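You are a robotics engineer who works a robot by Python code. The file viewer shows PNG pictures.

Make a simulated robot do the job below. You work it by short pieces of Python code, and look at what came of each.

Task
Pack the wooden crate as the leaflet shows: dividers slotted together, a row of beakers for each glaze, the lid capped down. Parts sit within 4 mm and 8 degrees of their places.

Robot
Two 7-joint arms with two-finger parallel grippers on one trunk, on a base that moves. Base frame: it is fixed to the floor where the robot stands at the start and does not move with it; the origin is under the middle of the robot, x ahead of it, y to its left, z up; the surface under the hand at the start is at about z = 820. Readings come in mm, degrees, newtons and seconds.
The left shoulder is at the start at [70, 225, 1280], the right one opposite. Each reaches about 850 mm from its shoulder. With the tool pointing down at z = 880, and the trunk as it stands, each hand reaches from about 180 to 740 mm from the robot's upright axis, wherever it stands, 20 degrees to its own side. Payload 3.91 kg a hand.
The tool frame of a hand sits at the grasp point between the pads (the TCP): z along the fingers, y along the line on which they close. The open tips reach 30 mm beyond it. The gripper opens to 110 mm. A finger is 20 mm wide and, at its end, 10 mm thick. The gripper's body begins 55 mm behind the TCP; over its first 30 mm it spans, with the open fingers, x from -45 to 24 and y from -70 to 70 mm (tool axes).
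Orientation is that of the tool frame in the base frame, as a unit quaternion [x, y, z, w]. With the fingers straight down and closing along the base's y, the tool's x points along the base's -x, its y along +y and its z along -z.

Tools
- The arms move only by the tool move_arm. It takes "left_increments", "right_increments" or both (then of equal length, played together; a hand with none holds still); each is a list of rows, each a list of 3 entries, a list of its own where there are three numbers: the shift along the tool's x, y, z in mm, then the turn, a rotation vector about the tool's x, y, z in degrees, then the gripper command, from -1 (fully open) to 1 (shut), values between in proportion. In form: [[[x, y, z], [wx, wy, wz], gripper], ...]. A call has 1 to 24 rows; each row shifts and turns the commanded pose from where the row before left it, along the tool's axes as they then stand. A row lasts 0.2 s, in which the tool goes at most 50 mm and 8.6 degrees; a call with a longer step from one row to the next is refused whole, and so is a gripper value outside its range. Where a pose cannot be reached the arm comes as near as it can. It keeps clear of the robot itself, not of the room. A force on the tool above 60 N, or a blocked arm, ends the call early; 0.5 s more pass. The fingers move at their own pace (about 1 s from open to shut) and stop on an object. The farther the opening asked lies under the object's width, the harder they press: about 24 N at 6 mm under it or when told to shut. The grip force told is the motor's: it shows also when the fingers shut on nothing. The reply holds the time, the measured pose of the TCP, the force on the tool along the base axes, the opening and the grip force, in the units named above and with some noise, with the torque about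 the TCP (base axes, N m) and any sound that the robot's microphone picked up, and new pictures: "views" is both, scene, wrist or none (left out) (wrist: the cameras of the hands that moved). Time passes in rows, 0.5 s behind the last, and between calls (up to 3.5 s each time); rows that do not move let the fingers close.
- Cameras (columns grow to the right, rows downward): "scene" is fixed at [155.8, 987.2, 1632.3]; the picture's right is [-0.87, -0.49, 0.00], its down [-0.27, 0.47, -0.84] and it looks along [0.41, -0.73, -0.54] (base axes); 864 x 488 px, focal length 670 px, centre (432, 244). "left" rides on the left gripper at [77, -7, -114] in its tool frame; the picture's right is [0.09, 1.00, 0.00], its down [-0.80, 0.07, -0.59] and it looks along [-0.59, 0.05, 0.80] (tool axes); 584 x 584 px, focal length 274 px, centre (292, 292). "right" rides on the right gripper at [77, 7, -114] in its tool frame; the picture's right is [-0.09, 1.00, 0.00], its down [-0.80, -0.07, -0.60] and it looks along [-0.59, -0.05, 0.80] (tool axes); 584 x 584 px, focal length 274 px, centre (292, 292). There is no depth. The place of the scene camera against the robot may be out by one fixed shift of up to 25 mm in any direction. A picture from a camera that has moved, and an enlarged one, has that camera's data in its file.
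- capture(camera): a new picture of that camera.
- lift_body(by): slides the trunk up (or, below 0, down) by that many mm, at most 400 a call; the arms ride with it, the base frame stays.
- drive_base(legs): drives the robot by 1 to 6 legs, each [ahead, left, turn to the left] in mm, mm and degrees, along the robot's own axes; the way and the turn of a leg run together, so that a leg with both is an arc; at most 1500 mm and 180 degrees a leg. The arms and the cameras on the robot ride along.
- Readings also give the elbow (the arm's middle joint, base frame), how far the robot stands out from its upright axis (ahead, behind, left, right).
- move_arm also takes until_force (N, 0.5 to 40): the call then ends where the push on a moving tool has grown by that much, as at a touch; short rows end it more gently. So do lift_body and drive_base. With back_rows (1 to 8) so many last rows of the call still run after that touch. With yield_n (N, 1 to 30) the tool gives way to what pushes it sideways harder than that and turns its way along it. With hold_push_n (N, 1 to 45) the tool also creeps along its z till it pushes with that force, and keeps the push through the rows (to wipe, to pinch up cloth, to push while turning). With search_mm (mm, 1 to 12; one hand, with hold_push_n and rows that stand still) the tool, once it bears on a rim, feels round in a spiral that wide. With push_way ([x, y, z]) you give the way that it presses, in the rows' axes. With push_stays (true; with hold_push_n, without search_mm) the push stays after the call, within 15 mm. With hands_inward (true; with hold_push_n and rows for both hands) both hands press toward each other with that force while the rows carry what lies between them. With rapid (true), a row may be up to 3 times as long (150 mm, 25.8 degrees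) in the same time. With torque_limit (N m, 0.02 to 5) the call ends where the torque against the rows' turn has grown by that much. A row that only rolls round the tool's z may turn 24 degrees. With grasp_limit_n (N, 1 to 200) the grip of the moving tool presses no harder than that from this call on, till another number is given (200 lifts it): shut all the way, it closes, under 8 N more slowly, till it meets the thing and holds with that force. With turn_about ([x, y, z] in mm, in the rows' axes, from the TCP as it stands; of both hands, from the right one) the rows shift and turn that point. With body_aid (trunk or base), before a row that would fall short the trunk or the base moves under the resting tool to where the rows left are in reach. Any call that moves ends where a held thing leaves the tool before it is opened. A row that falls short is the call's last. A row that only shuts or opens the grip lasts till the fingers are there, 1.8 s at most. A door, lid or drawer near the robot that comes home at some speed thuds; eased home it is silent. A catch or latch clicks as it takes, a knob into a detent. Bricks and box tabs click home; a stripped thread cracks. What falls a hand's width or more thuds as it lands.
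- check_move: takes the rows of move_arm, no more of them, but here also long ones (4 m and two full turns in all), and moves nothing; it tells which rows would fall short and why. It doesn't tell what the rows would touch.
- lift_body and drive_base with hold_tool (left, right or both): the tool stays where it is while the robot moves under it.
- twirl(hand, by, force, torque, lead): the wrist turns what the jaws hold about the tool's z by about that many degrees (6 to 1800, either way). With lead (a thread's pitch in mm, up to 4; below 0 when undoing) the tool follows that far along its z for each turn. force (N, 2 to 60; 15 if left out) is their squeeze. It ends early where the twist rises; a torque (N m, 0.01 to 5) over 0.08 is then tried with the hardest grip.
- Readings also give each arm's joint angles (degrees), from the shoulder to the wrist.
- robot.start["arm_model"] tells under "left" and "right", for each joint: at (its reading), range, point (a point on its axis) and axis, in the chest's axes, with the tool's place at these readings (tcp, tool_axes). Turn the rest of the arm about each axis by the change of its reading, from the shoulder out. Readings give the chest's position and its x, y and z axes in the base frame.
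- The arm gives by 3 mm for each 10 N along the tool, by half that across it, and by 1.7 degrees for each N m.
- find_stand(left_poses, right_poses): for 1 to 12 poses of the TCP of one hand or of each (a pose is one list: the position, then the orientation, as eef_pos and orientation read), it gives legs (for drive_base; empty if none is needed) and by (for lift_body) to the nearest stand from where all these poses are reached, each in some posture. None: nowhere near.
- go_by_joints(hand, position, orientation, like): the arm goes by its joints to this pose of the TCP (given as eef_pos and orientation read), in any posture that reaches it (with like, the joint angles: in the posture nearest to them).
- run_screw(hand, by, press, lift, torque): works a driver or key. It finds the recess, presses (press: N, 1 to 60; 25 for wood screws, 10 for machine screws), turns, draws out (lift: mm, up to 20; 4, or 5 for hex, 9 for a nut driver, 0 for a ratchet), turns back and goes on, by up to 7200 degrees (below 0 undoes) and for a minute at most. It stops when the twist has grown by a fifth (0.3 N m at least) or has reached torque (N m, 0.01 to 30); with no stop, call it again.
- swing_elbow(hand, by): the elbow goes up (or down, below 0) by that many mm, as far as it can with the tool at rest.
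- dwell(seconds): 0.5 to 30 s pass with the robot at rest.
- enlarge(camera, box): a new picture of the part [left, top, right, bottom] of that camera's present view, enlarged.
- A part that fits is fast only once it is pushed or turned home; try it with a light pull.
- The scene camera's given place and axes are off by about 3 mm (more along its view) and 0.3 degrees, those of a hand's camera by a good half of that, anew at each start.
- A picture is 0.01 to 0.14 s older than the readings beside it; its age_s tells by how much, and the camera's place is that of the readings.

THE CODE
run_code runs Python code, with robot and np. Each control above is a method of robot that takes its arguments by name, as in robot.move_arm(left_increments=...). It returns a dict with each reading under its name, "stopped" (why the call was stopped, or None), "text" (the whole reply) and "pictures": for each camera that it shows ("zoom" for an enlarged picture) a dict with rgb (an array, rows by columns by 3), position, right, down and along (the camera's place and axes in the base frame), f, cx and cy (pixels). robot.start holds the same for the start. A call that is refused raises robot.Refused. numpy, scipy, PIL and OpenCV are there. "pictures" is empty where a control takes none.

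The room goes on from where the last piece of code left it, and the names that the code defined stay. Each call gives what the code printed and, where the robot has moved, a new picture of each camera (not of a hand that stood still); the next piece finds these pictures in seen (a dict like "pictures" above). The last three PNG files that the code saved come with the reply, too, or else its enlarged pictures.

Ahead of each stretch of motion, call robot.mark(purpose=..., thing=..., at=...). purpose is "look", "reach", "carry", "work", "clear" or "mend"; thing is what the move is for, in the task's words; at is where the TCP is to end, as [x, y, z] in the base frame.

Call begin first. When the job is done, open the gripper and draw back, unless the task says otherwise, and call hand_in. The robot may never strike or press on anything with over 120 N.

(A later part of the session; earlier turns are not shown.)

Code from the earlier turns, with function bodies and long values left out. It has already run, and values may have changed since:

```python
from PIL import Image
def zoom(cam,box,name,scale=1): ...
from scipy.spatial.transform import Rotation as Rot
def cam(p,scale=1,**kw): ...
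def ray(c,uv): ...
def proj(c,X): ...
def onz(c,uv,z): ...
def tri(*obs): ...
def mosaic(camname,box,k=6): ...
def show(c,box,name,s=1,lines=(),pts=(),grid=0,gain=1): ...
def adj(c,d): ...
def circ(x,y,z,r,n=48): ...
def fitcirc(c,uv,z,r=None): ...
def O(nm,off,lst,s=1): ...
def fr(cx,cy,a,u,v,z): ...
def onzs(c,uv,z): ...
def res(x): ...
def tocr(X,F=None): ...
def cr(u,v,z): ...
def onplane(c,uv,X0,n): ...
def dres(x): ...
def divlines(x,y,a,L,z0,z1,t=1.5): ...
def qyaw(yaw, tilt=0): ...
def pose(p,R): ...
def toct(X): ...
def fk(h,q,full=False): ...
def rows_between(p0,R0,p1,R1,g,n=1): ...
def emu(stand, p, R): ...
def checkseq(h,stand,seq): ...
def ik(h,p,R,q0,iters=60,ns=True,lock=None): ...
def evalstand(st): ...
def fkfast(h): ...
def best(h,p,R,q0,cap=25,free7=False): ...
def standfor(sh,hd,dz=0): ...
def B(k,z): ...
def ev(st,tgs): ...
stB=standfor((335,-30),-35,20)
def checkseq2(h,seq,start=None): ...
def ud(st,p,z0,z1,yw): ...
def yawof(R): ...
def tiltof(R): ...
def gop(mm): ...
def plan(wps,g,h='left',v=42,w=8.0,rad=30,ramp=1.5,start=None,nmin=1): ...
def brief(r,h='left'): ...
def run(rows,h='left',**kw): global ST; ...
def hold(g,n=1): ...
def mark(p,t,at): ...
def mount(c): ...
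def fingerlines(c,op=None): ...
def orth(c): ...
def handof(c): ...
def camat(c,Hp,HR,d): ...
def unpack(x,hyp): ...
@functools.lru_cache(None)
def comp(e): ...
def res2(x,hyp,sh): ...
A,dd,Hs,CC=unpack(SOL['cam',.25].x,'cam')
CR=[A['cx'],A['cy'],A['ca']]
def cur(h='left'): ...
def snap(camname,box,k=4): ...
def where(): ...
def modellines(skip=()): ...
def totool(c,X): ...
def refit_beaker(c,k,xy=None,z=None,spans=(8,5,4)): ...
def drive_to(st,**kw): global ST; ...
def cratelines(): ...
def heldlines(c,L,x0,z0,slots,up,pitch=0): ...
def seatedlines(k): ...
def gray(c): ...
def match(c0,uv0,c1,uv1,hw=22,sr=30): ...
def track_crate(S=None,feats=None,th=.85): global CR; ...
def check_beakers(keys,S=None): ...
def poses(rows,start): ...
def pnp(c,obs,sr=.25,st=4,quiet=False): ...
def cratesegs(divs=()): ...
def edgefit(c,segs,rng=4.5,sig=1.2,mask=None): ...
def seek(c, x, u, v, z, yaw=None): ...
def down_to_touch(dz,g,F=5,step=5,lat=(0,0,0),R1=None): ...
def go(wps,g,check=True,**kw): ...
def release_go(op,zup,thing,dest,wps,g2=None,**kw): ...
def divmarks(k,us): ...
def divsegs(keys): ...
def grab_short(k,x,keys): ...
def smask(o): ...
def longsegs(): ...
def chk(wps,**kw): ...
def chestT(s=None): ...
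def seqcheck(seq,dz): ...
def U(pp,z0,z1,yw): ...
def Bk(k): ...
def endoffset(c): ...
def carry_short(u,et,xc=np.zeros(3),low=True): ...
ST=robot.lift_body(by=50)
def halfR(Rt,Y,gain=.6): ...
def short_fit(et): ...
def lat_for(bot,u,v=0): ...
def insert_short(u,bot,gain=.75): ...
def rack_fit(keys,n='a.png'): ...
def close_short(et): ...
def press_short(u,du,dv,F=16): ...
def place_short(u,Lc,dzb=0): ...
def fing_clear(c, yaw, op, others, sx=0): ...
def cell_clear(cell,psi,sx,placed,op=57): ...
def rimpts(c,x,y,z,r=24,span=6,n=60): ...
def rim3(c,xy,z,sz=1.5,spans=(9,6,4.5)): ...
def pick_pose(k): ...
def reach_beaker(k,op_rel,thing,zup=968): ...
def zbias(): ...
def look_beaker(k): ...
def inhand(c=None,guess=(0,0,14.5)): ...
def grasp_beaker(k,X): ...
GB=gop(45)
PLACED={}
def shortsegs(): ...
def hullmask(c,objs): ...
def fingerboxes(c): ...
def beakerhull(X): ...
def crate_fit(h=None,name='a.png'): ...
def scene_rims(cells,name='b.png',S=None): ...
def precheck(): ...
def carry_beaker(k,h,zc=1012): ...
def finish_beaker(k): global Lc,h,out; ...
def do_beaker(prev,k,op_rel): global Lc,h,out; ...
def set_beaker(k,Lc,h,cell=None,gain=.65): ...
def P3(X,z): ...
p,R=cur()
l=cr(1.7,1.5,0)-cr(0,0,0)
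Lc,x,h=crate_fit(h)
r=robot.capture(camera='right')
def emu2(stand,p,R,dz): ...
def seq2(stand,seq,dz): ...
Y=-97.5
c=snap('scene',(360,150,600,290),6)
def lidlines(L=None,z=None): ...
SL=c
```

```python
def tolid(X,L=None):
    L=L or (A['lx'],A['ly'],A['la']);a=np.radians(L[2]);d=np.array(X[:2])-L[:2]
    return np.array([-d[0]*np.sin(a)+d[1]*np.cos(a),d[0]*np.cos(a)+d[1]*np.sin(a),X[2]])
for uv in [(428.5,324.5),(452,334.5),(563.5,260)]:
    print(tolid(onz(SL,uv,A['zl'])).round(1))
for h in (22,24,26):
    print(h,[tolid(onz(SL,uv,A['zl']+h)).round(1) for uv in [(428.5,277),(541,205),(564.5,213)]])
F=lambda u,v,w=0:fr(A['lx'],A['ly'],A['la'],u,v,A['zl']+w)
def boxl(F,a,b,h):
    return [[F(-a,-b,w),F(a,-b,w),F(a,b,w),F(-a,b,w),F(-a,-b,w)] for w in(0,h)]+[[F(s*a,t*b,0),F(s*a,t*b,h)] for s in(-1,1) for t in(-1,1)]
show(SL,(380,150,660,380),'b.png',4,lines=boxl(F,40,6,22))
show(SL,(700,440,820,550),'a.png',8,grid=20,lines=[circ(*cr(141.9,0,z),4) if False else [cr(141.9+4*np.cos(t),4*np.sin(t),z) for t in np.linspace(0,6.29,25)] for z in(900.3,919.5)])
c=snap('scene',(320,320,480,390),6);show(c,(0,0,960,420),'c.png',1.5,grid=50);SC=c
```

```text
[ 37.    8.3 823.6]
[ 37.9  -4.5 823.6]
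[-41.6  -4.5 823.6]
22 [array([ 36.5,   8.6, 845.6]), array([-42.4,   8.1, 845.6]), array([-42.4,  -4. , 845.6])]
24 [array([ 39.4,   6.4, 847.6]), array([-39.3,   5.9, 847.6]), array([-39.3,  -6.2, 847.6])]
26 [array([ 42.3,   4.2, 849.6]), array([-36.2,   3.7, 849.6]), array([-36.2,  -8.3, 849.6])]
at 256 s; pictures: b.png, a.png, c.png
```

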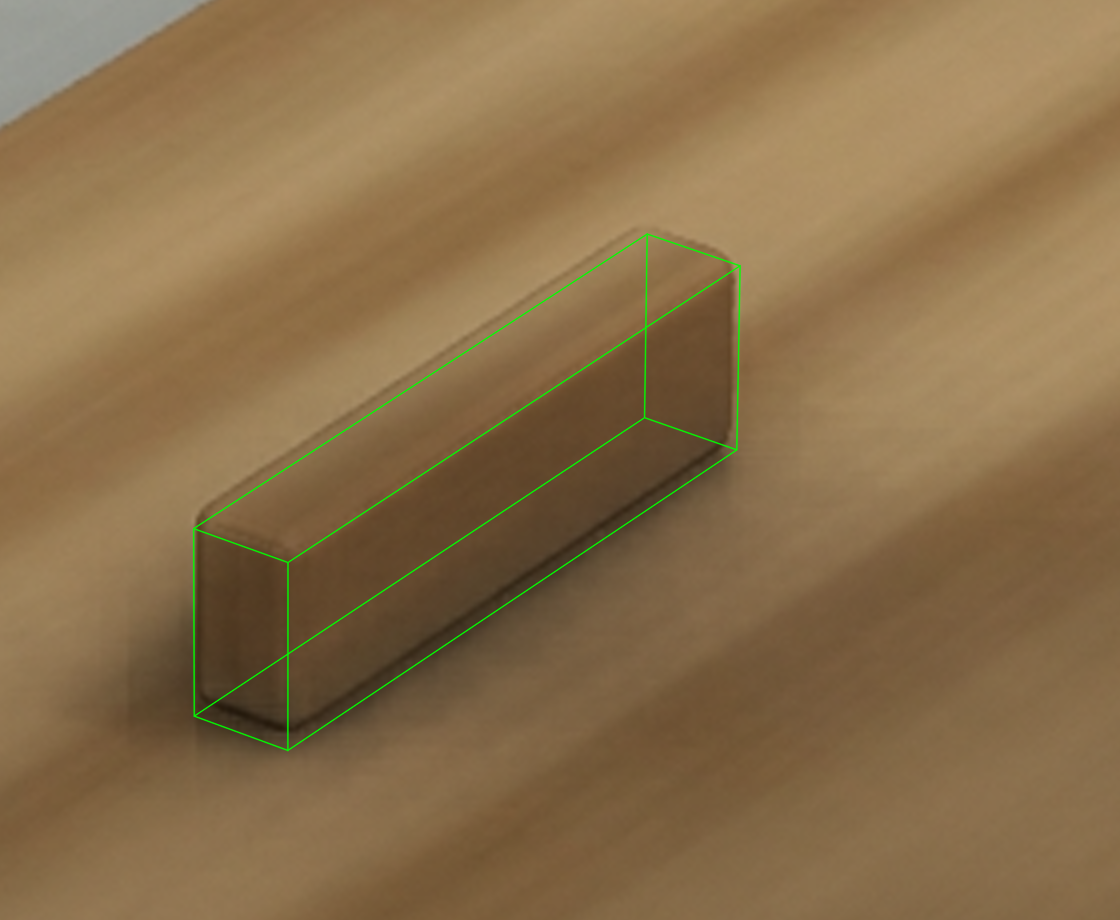

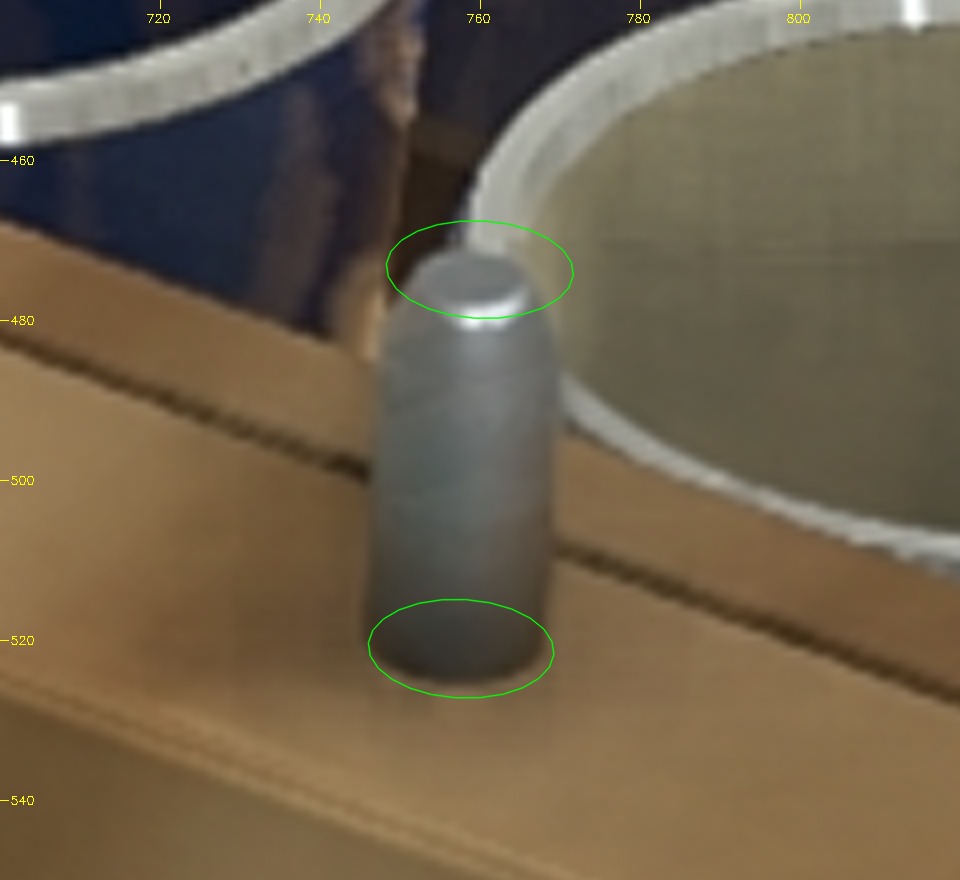

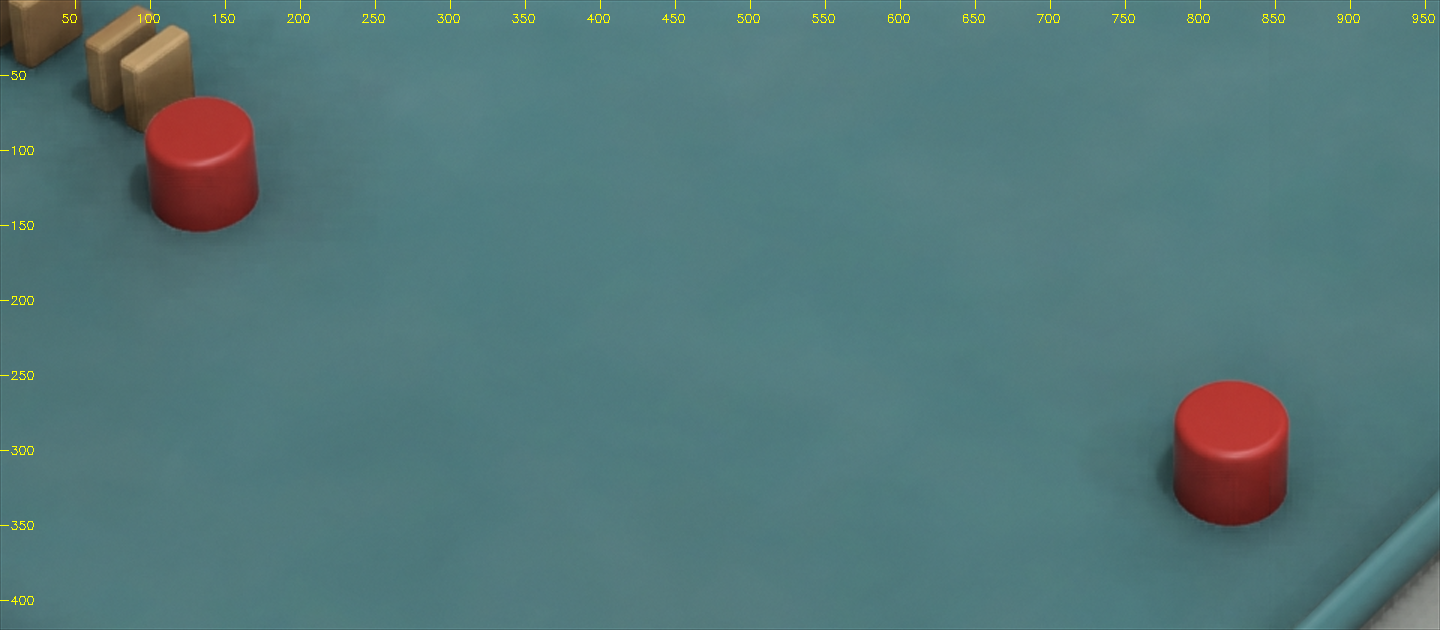

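```python
p,R=cur();print(p)
LID=np.array([A['lx'],A['ly']]);Y=-97.45
g2=lambda f,pos: gop(57) if pos[2]<955 else gop(44)
release_go(57,972,'brown beaker',('lid',[LID[0],LID[1],857]),[([745,-305,972],Y)],g2=g2,rad=[28],v=42)
PLACED['rA']=(-94.5,-63)
print(scene_rims(PLACED))
```

```text
[ 540.19 -305.89  910.93]
t 257.2 pos [539.7, -305.7, 912.9] yaw -64.27 tilt [ 0.23 -0.28] F [-0.4, -0.3, 0.1] T [-0.01, 0.01, 0.01] open 56.9 grip 0.2 q [88.2, 15.8, -117.2, 86.5, -62.0, -0.6, 136.1]  
{"left joints allow a turn about the tool's z of": [320.0, -40.0]}
t 259.9 pos [740.8, -302.9, 972.9] yaw -97.54 tilt [0.01 0.16] F [0.4, 0.3, 0.2] T [-0.01, 0.01, -0.04] open 43.9 grip 0.0 q [94.3, 15.3, -124.9, 53.6, -64.0, 22.5, 74.0]  
{"left joints allow a turn about the tool's z of": [260.0, -110.0]}
crate [ 616.16 -226.22   -7.56] moved [ 1.48 -0.68 -0.02] n 7 rms 0.37
bA +0.5,+0.8 bB +0.5,+0.0 bC -1.1,+0.5 bD +0.1,-0.9 cD +0.8,-1.3 cB +0.5,-0.9 cA -1.3,+1.4 cC +1.3,-1.7 rD +0.9,-1.7 rC -0.2,-2.4 rB -0.1,-2.5 rA +1.9,+0.1
{'bA': array([-93.99,  63.77]), 'bB': array([-31.04,  63.  ]), 'bC': array([30.35, 63.51]), 'bD': array([94.59, 62.09]), 'cD': array([-93.73,  -1.28]), 'cB': array([95.05, -0.88]), 'cA': array([-32.8 ,   1.36]), 'cC': array([32.83, -1.73]), 'rD': array([ 32.43, -64.65]), 'rC': array([ 94.28, -65.36]), 'rB': array([-31.62, -65.51]), 'rA': array([-92.6 , -62.92])}
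at 260 s; pictures: scene, left, b.png
```

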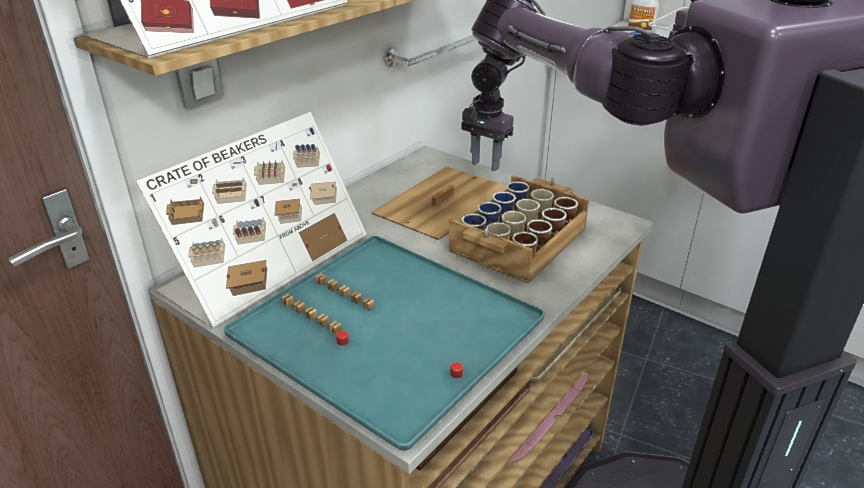

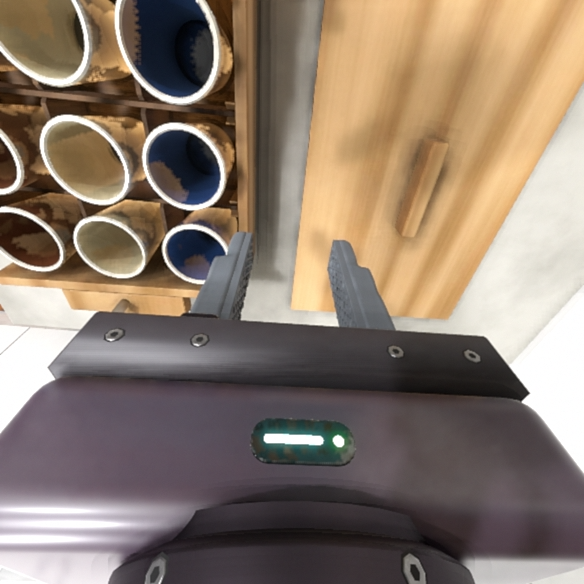

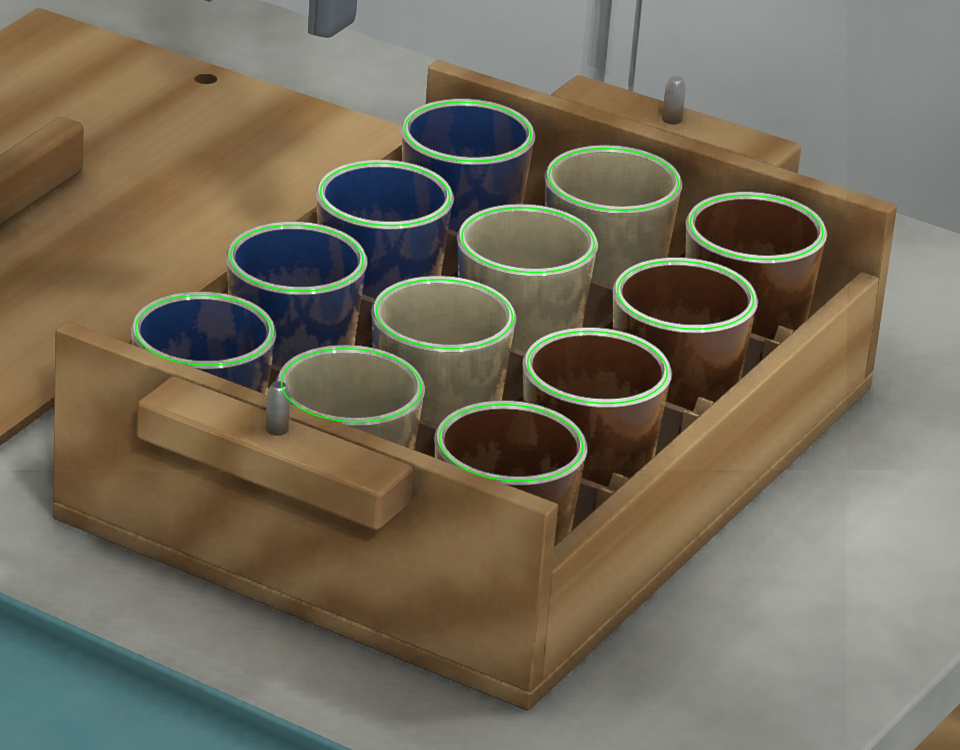

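```python
Spin=snap('scene',(360,150,600,290),6)
Lp0=snap('left',(0,0,584,350),3)
Rp0=snap('right',(380,80,584,320),4)
show(Rp0,(0,0,816,960),'a.png',1,lines=cratelines()+lidlines())
mark('reach','lid',[LID[0],LID[1],857])
drive_to(stB,hold_tool='left')
print(ST['text'])
```

```text
leg [  75.94 -120.89] -4.850000000000001 goal [ 118.68 -195.78]
t 263.6 pos [739.8, -303.6, 972.8] yaw -97.70 tilt [0.33 0.14] F [-0.1, -1.1, -0.2] T [0.03, -0.01, -0.01] open 43.9 grip 0.0 q [101.8, 50.2, -127.1, 82.9, -62.8, 10.2, 69.5]  
[114.6, -193.4, -44.0] [582.0, 265.0, 523.0, 467.0]
time_s: 263.6
left_eef_pos: [739.8, -303.6, 972.8]
left_orientation: [0.753, 0.658, 0.003, 0.001]
left_force: [-0.1, -1.1, -0.2]
left_ft_torque: [0.03, -0.01, -0.01]
left_opening: 43.9
left_grip_force: 0.0
left_joint angles: [101.8, 50.2, -127.1, 82.9, -62.8, 10.2, 69.5]
left_elbow: [619.5, -63.3, 1362.1]
right_eef_pos: [293.0, -651.4, 1199.9]
right_orientation: [0.377, 0.926, -0.001, -0.001]
right_force: [0.7, -0.5, -0.6]
right_ft_torque: [-0.01, 0.03, 0.0]
right_opening: 110.2
right_grip_force: 0.0
right_joint angles: [-32.6, 144.1, 42.4, 113.9, -65.2, 36.5, 156.9]
right_elbow: [-2.0, -624.9, 1535.3]
trunk travel left (down, up): [-827.0, 113.0]
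robot x, y, heading: [114.6, -193.4, -44.0]
stands out: [582.0, 265.0, 523.0, 467.0]
chest position: [121.2, -196.5, 1332.2]
chest axes: [[0.7163, -0.6978, -0.0043], [0.6978, 0.7163, -0.0006], [0.0035, -0.0026, 1.0]]
at 264 s; pictures: scene, right, a.png
```

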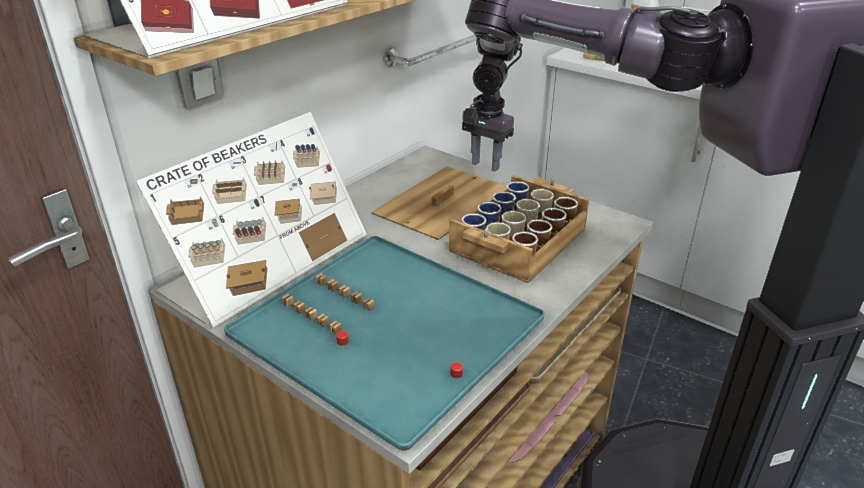

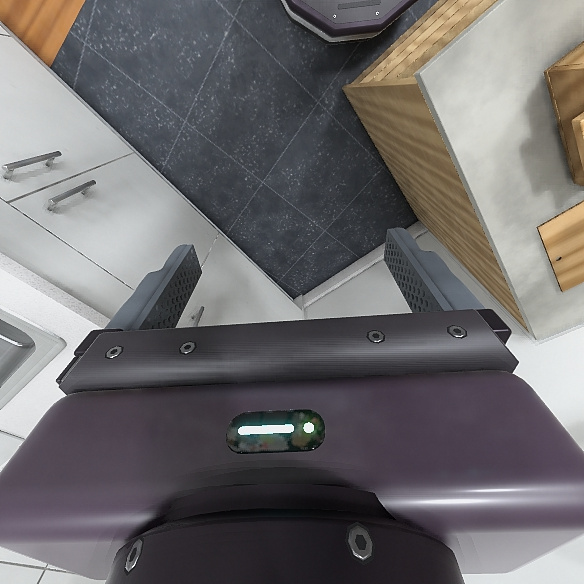

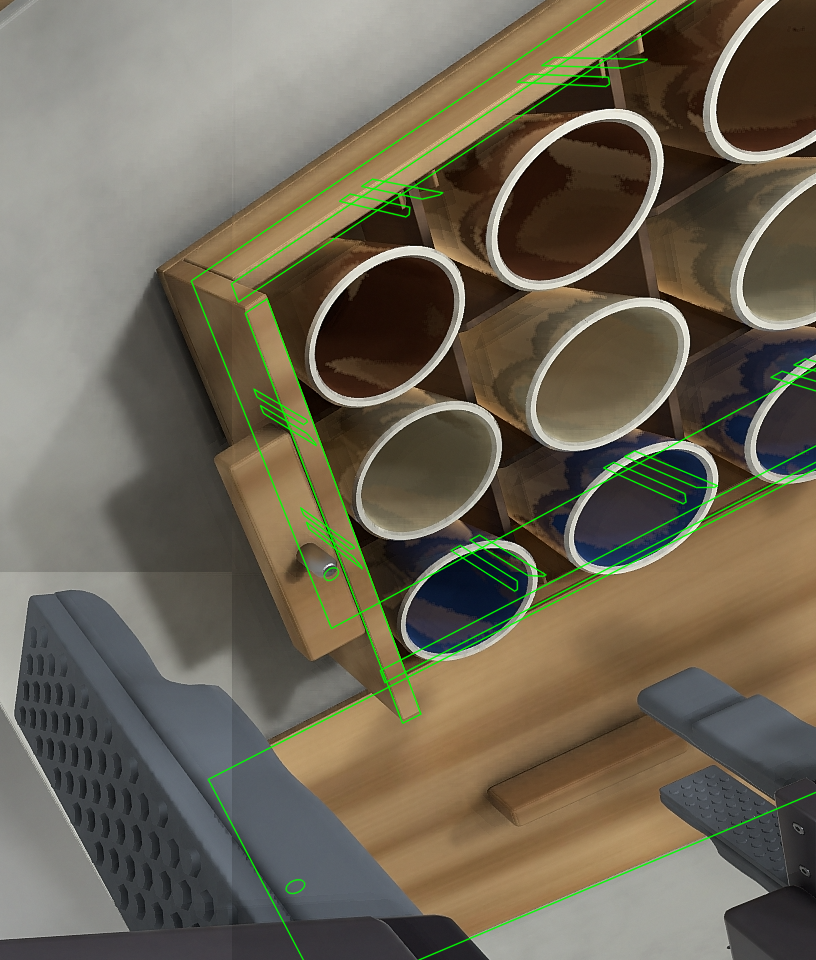

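```python
Lp1=snap('left',(0,0,584,350),3)
print(Lp1['tcp'],Lp0['tcp'])
pinl=lambda: [[cr(s*141.9+r*np.cos(t),r*np.sin(t),z) for t in np.linspace(0,6.29,25)] for z,r in((900.3,4),(919,2.3)) for s in(-1,1)]
show(Lp1,(0,0,1752,1050),'a.png',.9,lines=cratelines()[:6]+lidlines()+boxl(F,40,6,24)+pinl())
```

```text
[ 740.69 -303.    971.28] [ 740.89 -302.52  971.14]
at 264 s; pictures: a.png
```

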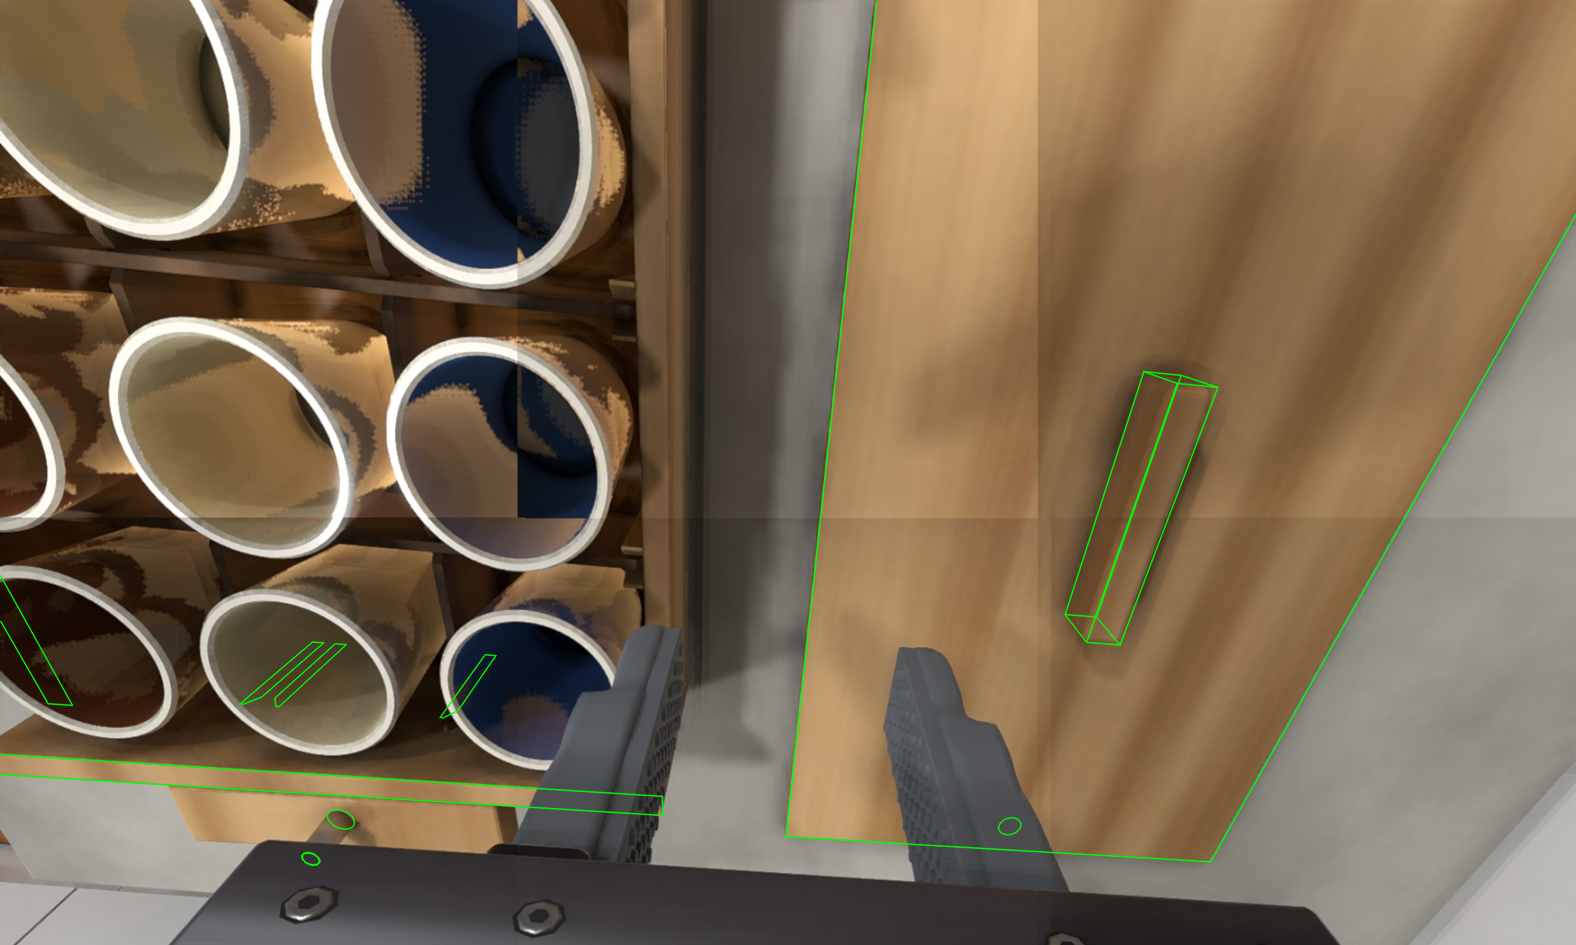

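```python
mark('reach','lid',[LID[0],LID[1],857])
go([([LID[0],LID[1],935],Y),([LID[0],LID[1],888],Y)],gop(40),rad=[45],v=36)
def lidsegs(L=None,z=None,P=None):
    F=P or (lambda u,v,w=0:fr(A['lx'],A['ly'],A['la'],u,v,A['zl']+w));a,b=A['La'],A['Wa'];S=[]
    for s in(-1,1):
        S.append((F(-a,s*b),F(a,s*b),4,1));S.append((F(s*a,-b),F(s*a,b),4,1))
    return S
c=snap('left',(0,0,584,350),3);print(c['tcp'],tolid(c['tcp']),yawof(c['Rt']),tiltof(c['Rt']))
show(c,(0,0,1752,1050),'a.png',.9,lines=lidlines()+boxl(F,40,6,24));Lq=c
```

```text
t 266.1 pos [853.7, -309.0, 888.1] yaw -97.54 tilt [-0.02 -0.32] F [0.1, 0.8, 0.3] T [-0.01, -0.05, 0.02] open 39.9 grip 0.1 q [76.6, 24.1, -130.5, 20.1, -56.6, 36.2, 48.5]  
{"left joints allow a turn about the tool's z of": [230.0, -120.0]}
[ 855.34 -307.15  887.03] [ -2.72   0.4  887.03] -97.45758566008854 [-0.  -0.1]
at 266 s; pictures: scene, left, a.png
```

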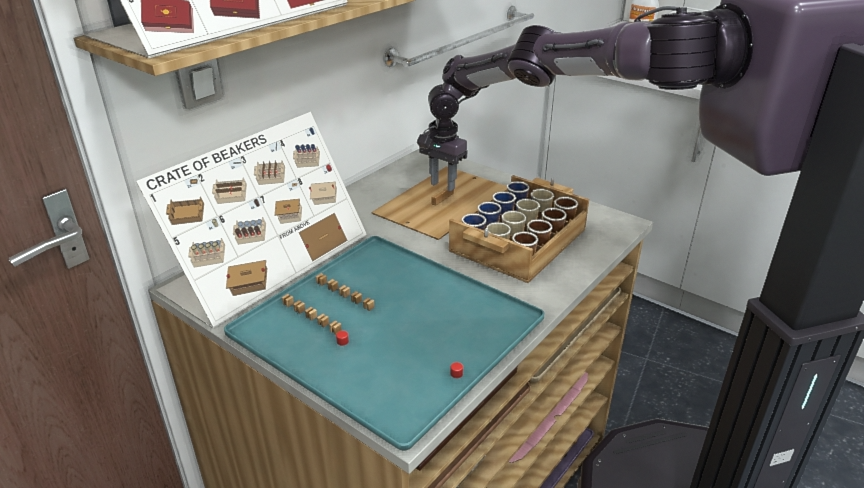

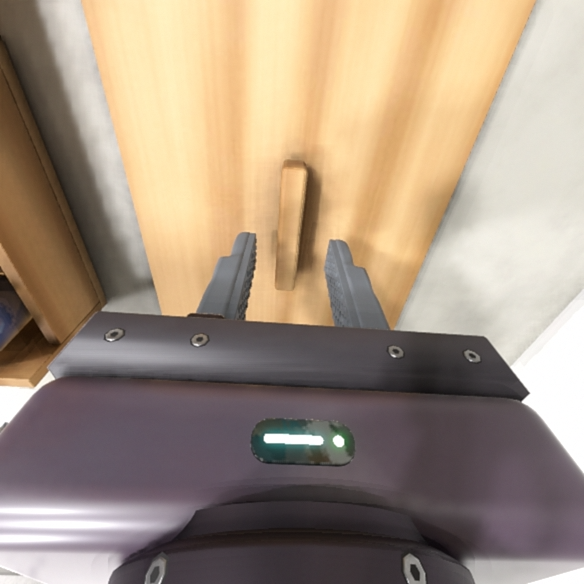

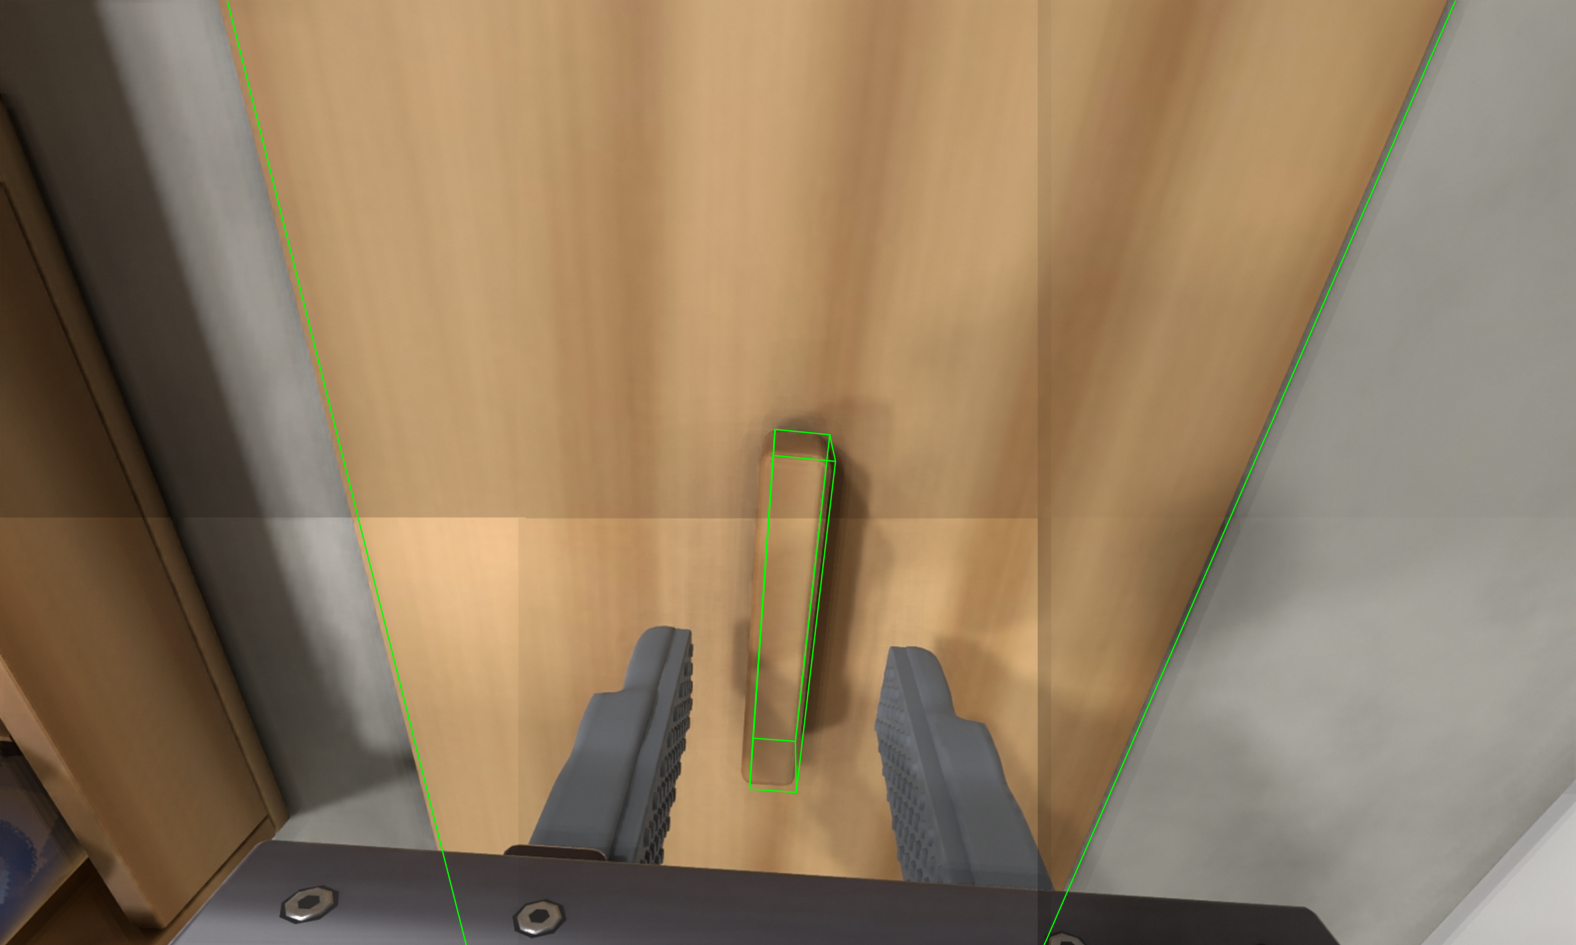

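```python
p,R=cur();U=cr(1,0,0)-cr(0,0,0);V=cr(0,1,0)-cr(0,0,0)
t=p+2.6*U-1.3*V;t[2]=857.5
go([([t[0],t[1],872],Y),(t,Y)],gop(34),rad=[6],v=12,until_force=8)
if not ST['stopped']:
    run(hold(1),grasp_limit_n=200)
c=snap('left',(0,0,584,350),3);print(c['tcp'],tolid(c['tcp']),yawof(c['Rt']),tiltof(c['Rt']))
show(c,(0,0,1752,1050),'a.png',.9,lines=lidlines()+boxl(F,40,7,24));Lq=c
Sg=snap('scene',(360,150,600,290),6);show(Sg,(0,0,1000,600),'b.png',1.5,lines=lidlines())
```

```text
t 267.7 pos [852.4, -302.4, 860.0] yaw -97.54 tilt [-0.1  -0.24] F [-0.1, 0.3, 0.3] T [0.0, 0.0, 0.03] open 33.8 grip 0.1 q [72.2, 21.6, -135.3, 15.2, -51.0, 41.1, 52.6]  
{"left joints allow a turn about the tool's z of": [240.0, -120.0]}
t 268.6 pos [852.5, -302.6, 860.0] yaw -97.54 tilt [ 0.16 -0.01] F [-0.8, 0.0, 0.4] T [-0.02, -0.07, -0.02] open 13.8 grip 24.1 q [72.3, 21.6, -134.9, 15.4, -51.4, 40.2, 52.3]  
{"left joints allow a turn about the tool's z of": [240.0, -120.0]}
[ 853.11 -302.85  859.08] [  1.27  -2.38 859.08] -97.47340265333683 [0.19 0.16]
at 269 s; pictures: scene, left, a.png, b.png
```

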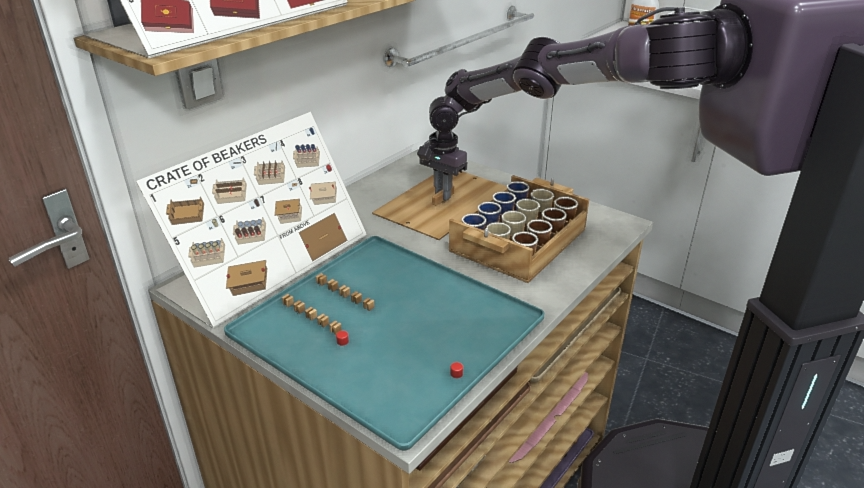

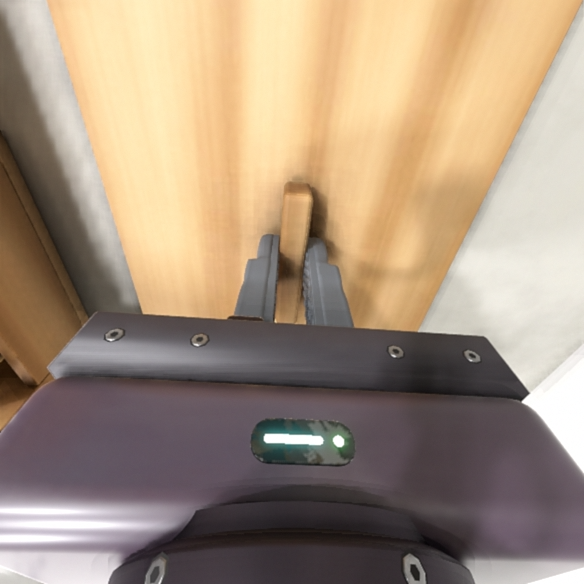

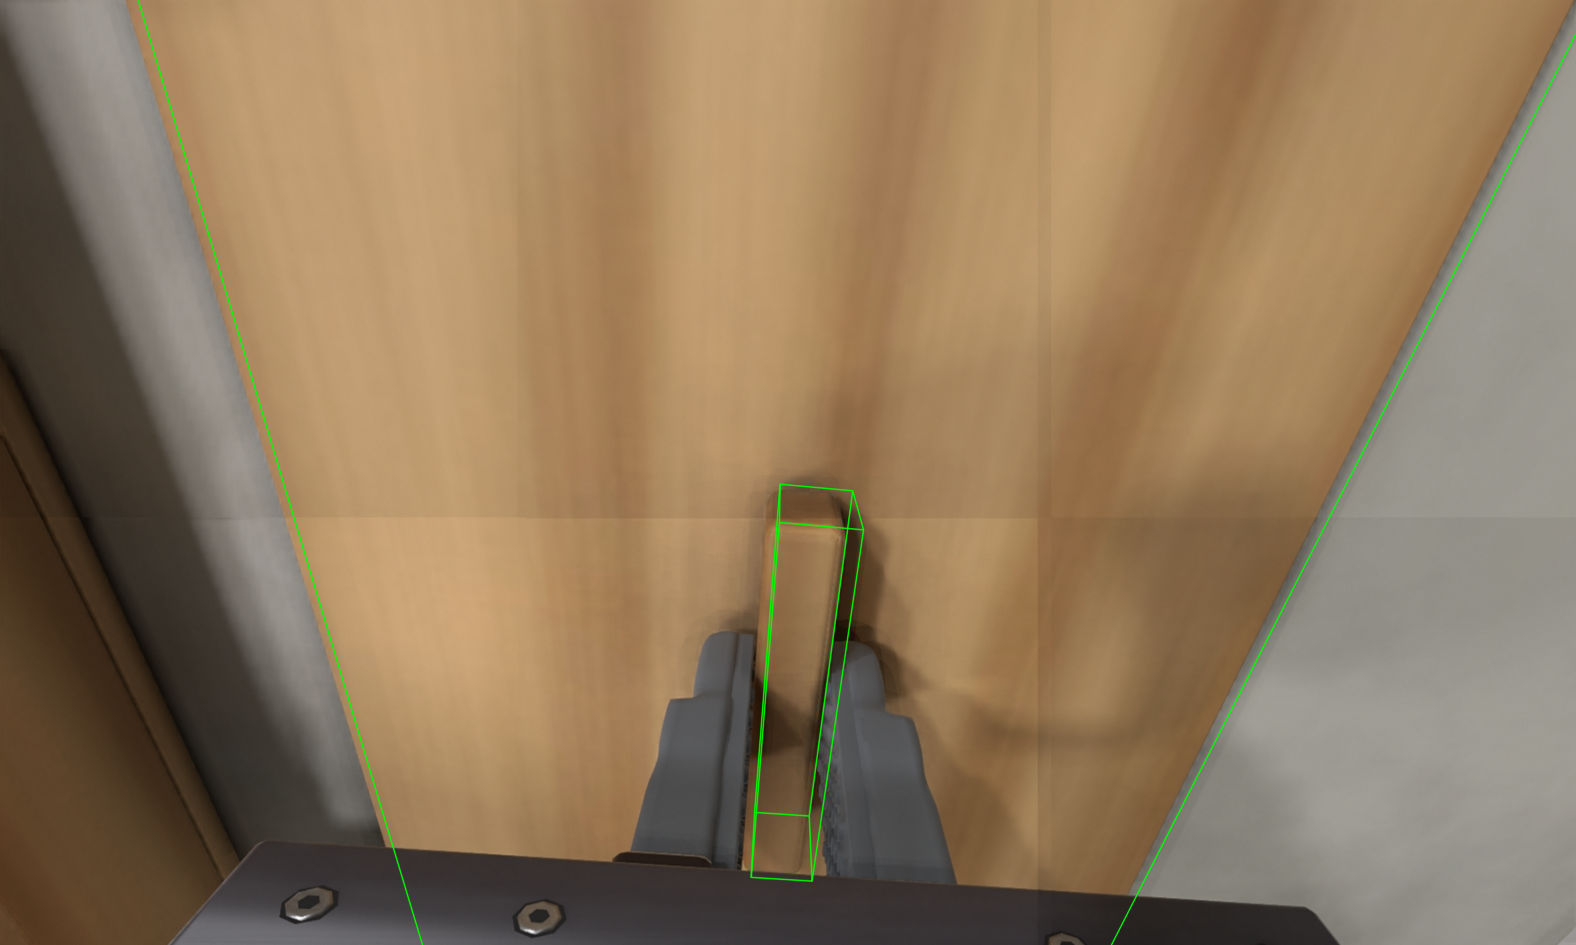

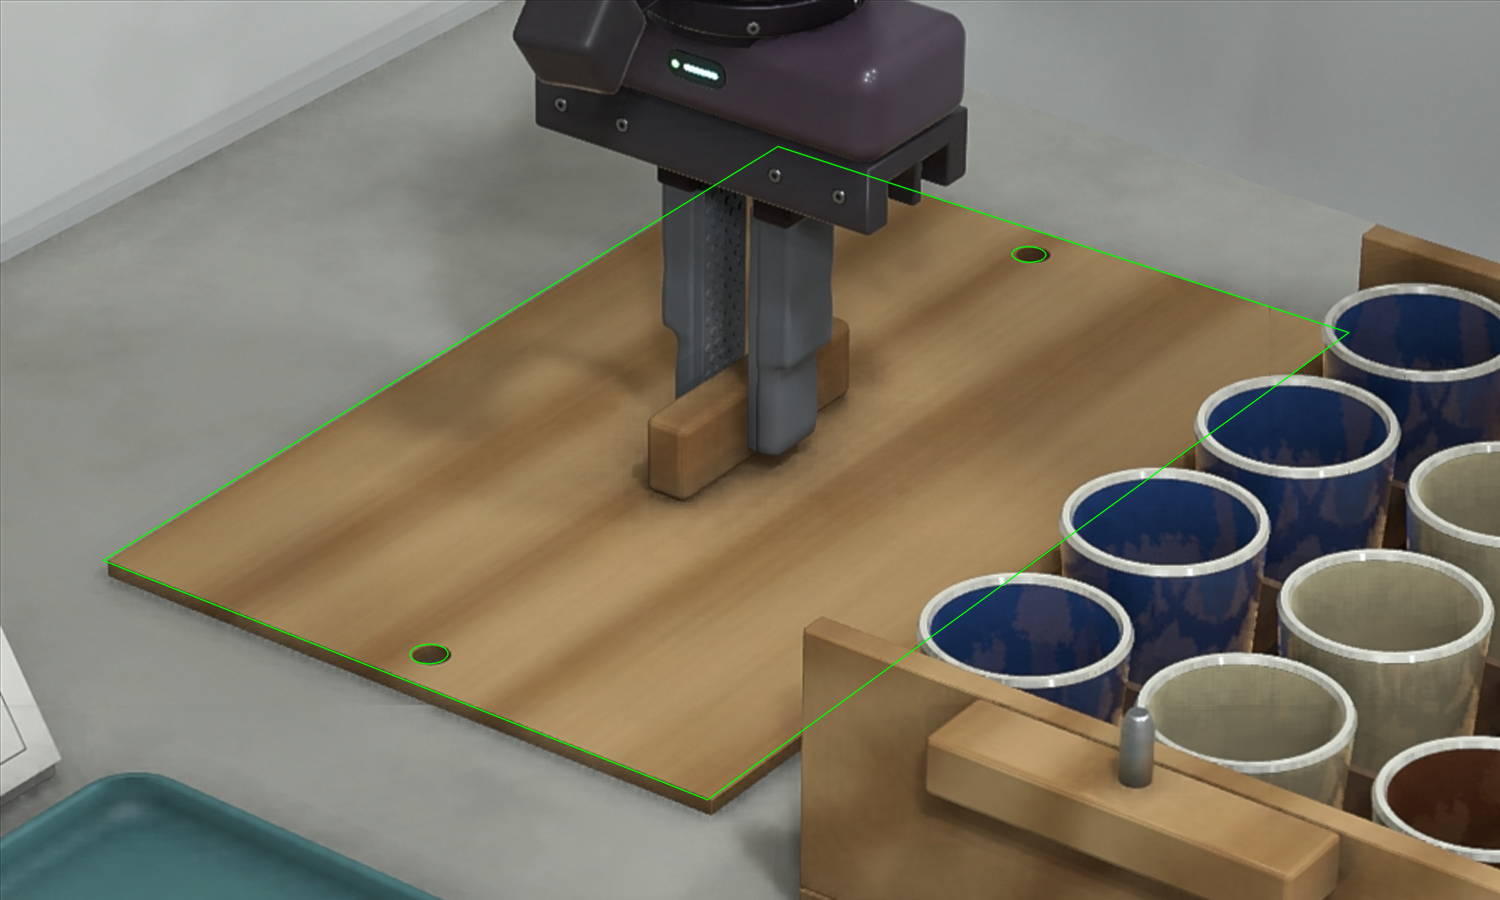

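```python
p,R=cur()
# lid pose in the tool frame at the grasp
Lc=fr(A['lx'],A['ly'],A['la'],0.3,-1.0,A['zl'])
hL=R.inv().apply(Lc-p);print('lid centre in hand',hL)
Y=CR[2]-90
tgt=cr(0.9,0,966)
mark('carry','lid',cr(0.9,0,939.6))
go([([p[0]-6,p[1]+1,976],Y),(cr(0.9,0,976),Y),(tgt,Y)],1,rad=[25,22],v=30,ramp=2.5)
S1=snap('scene',(400,130,620,290),6);print(S1['tcp'],tocr(S1['tcp']),yawof(S1['Rt'])-CR[2],tiltof(S1['Rt']))
show(S1,(0,0,1320,960),'b.png',1.1,lines=lidlines((CR[0],CR[1],CR[2]),S1['tcp'][2]-35.4)+pinl(),grid=100)
```

```text
lid centre in hand [-1.08  1.27 35.46]
t 272.6 pos [617.3, -225.4, 967.9] yaw -97.62 tilt [-0.33 -0.14] F [0.2, -0.2, -2.0] T [0.0, -0.02, 0.01] open 13.8 grip 23.6 q [93.5, 72.8, -114.3, 115.3, -70.4, -7.8, 77.6]  
{"left joints allow a turn about the tool's z of": [250.0, -90.0]}
[ 616.97 -223.64  967.84] [  2.67   0.47 967.84] -90.01843412517377 [-0.31  0.06]
at 273 s; pictures: scene, left, b.png
```

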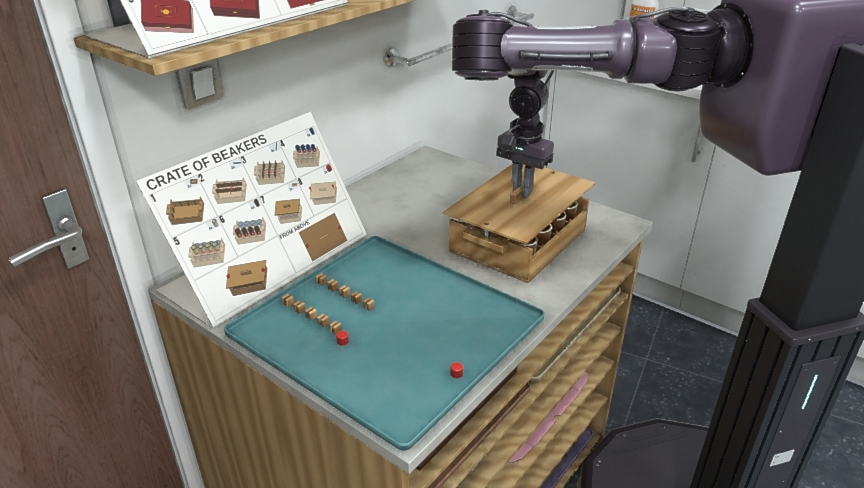

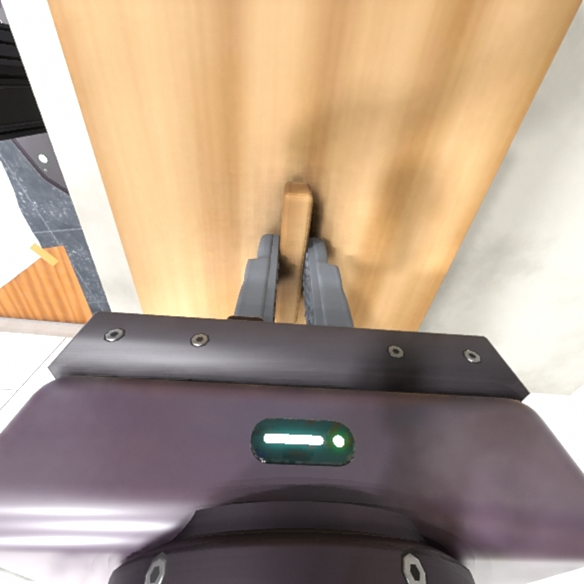

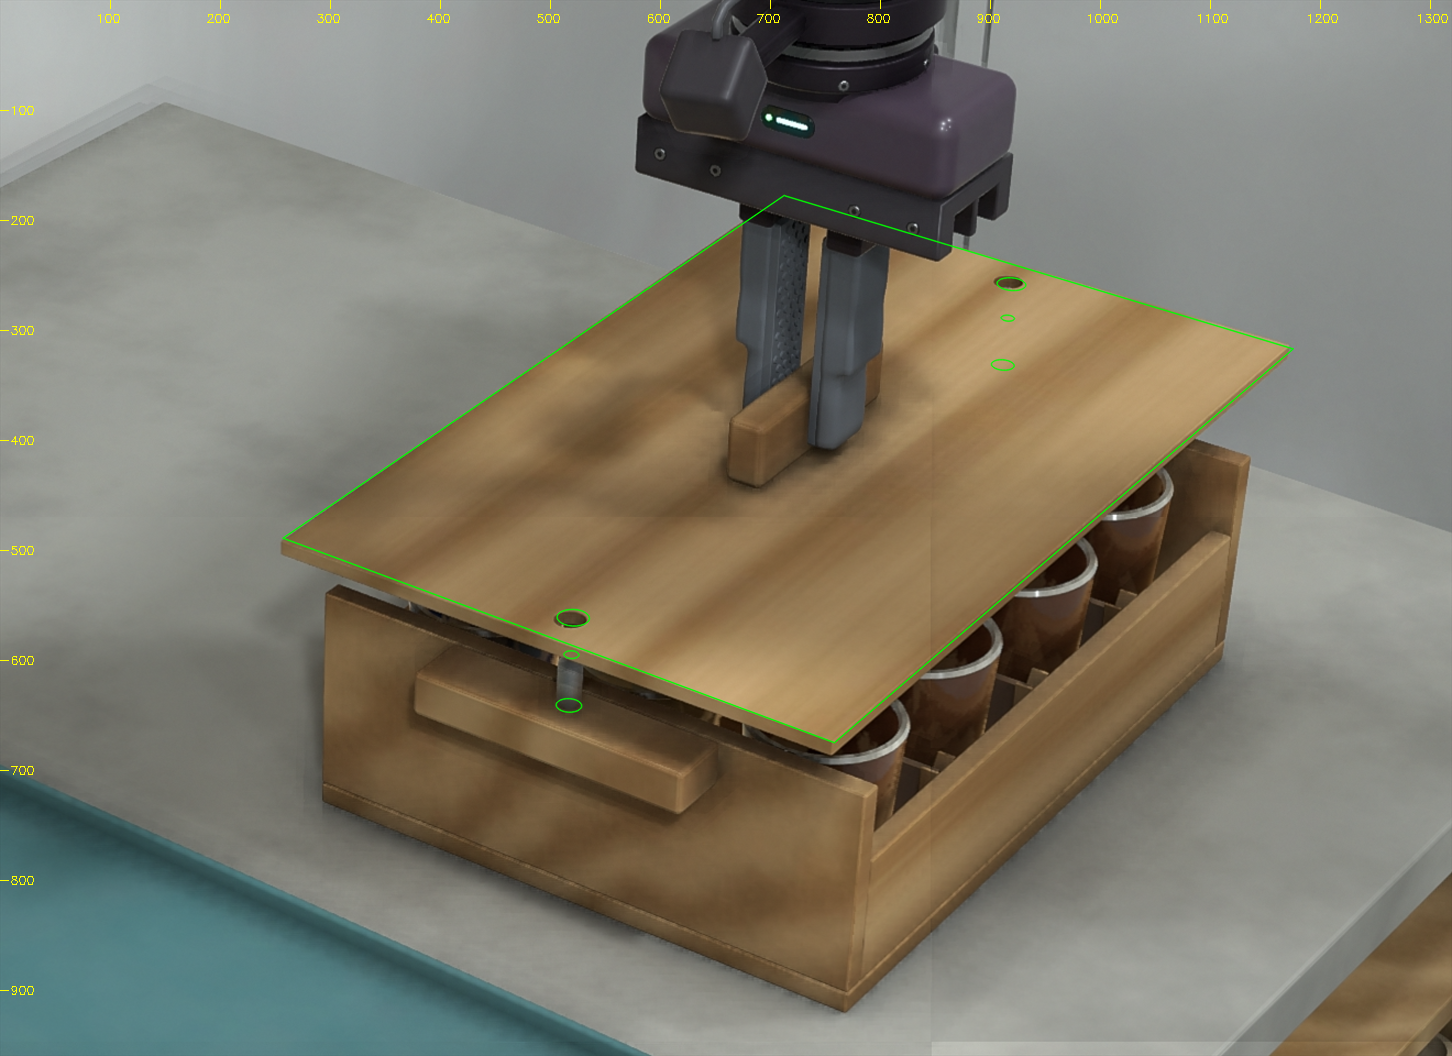

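```python
def crop(c,X,hw,s,**k):
    uv=proj(c,X);x0,y0=int(uv[0]-hw),int(uv[1]-hw);return show(c,(x0,y0,x0+2*hw,y0+2*hw),None,s,grid=10,**k)
zl=S1['tcp'][2]-35.4
Ls=lidlines((CR[0],CR[1],CR[2]),zl)
ims=[crop(S1,cr(141.9,0,zl-10),50,6,lines=Ls+pinl()),crop(S1,cr(-141.9,0,zl),50,6,lines=Ls)]
ims2=[crop(Spin,cr(141.9,0,zl-10),50,6,lines=pinl()),crop(Spin,cr(-141.9,0,zl-10),50,6,lines=pinl())]
Image.fromarray(np.vstack([np.hstack(ims),np.hstack(ims2)])).save('a.png')
R1=snap('right',(500,30,584,230),6)
show(R1,(0,0,504,1200),'b.png',1,lines=Ls+[[cr(-132,-101,819.9),cr(-132,-101,900.3),cr(-132,101,900.3)],[cr(132,-101,819.9),cr(-132,-101,819.9),cr(-132,101,819.9)]],grid=50)
```

```text
at 273 s; pictures: a.png, b.png
```

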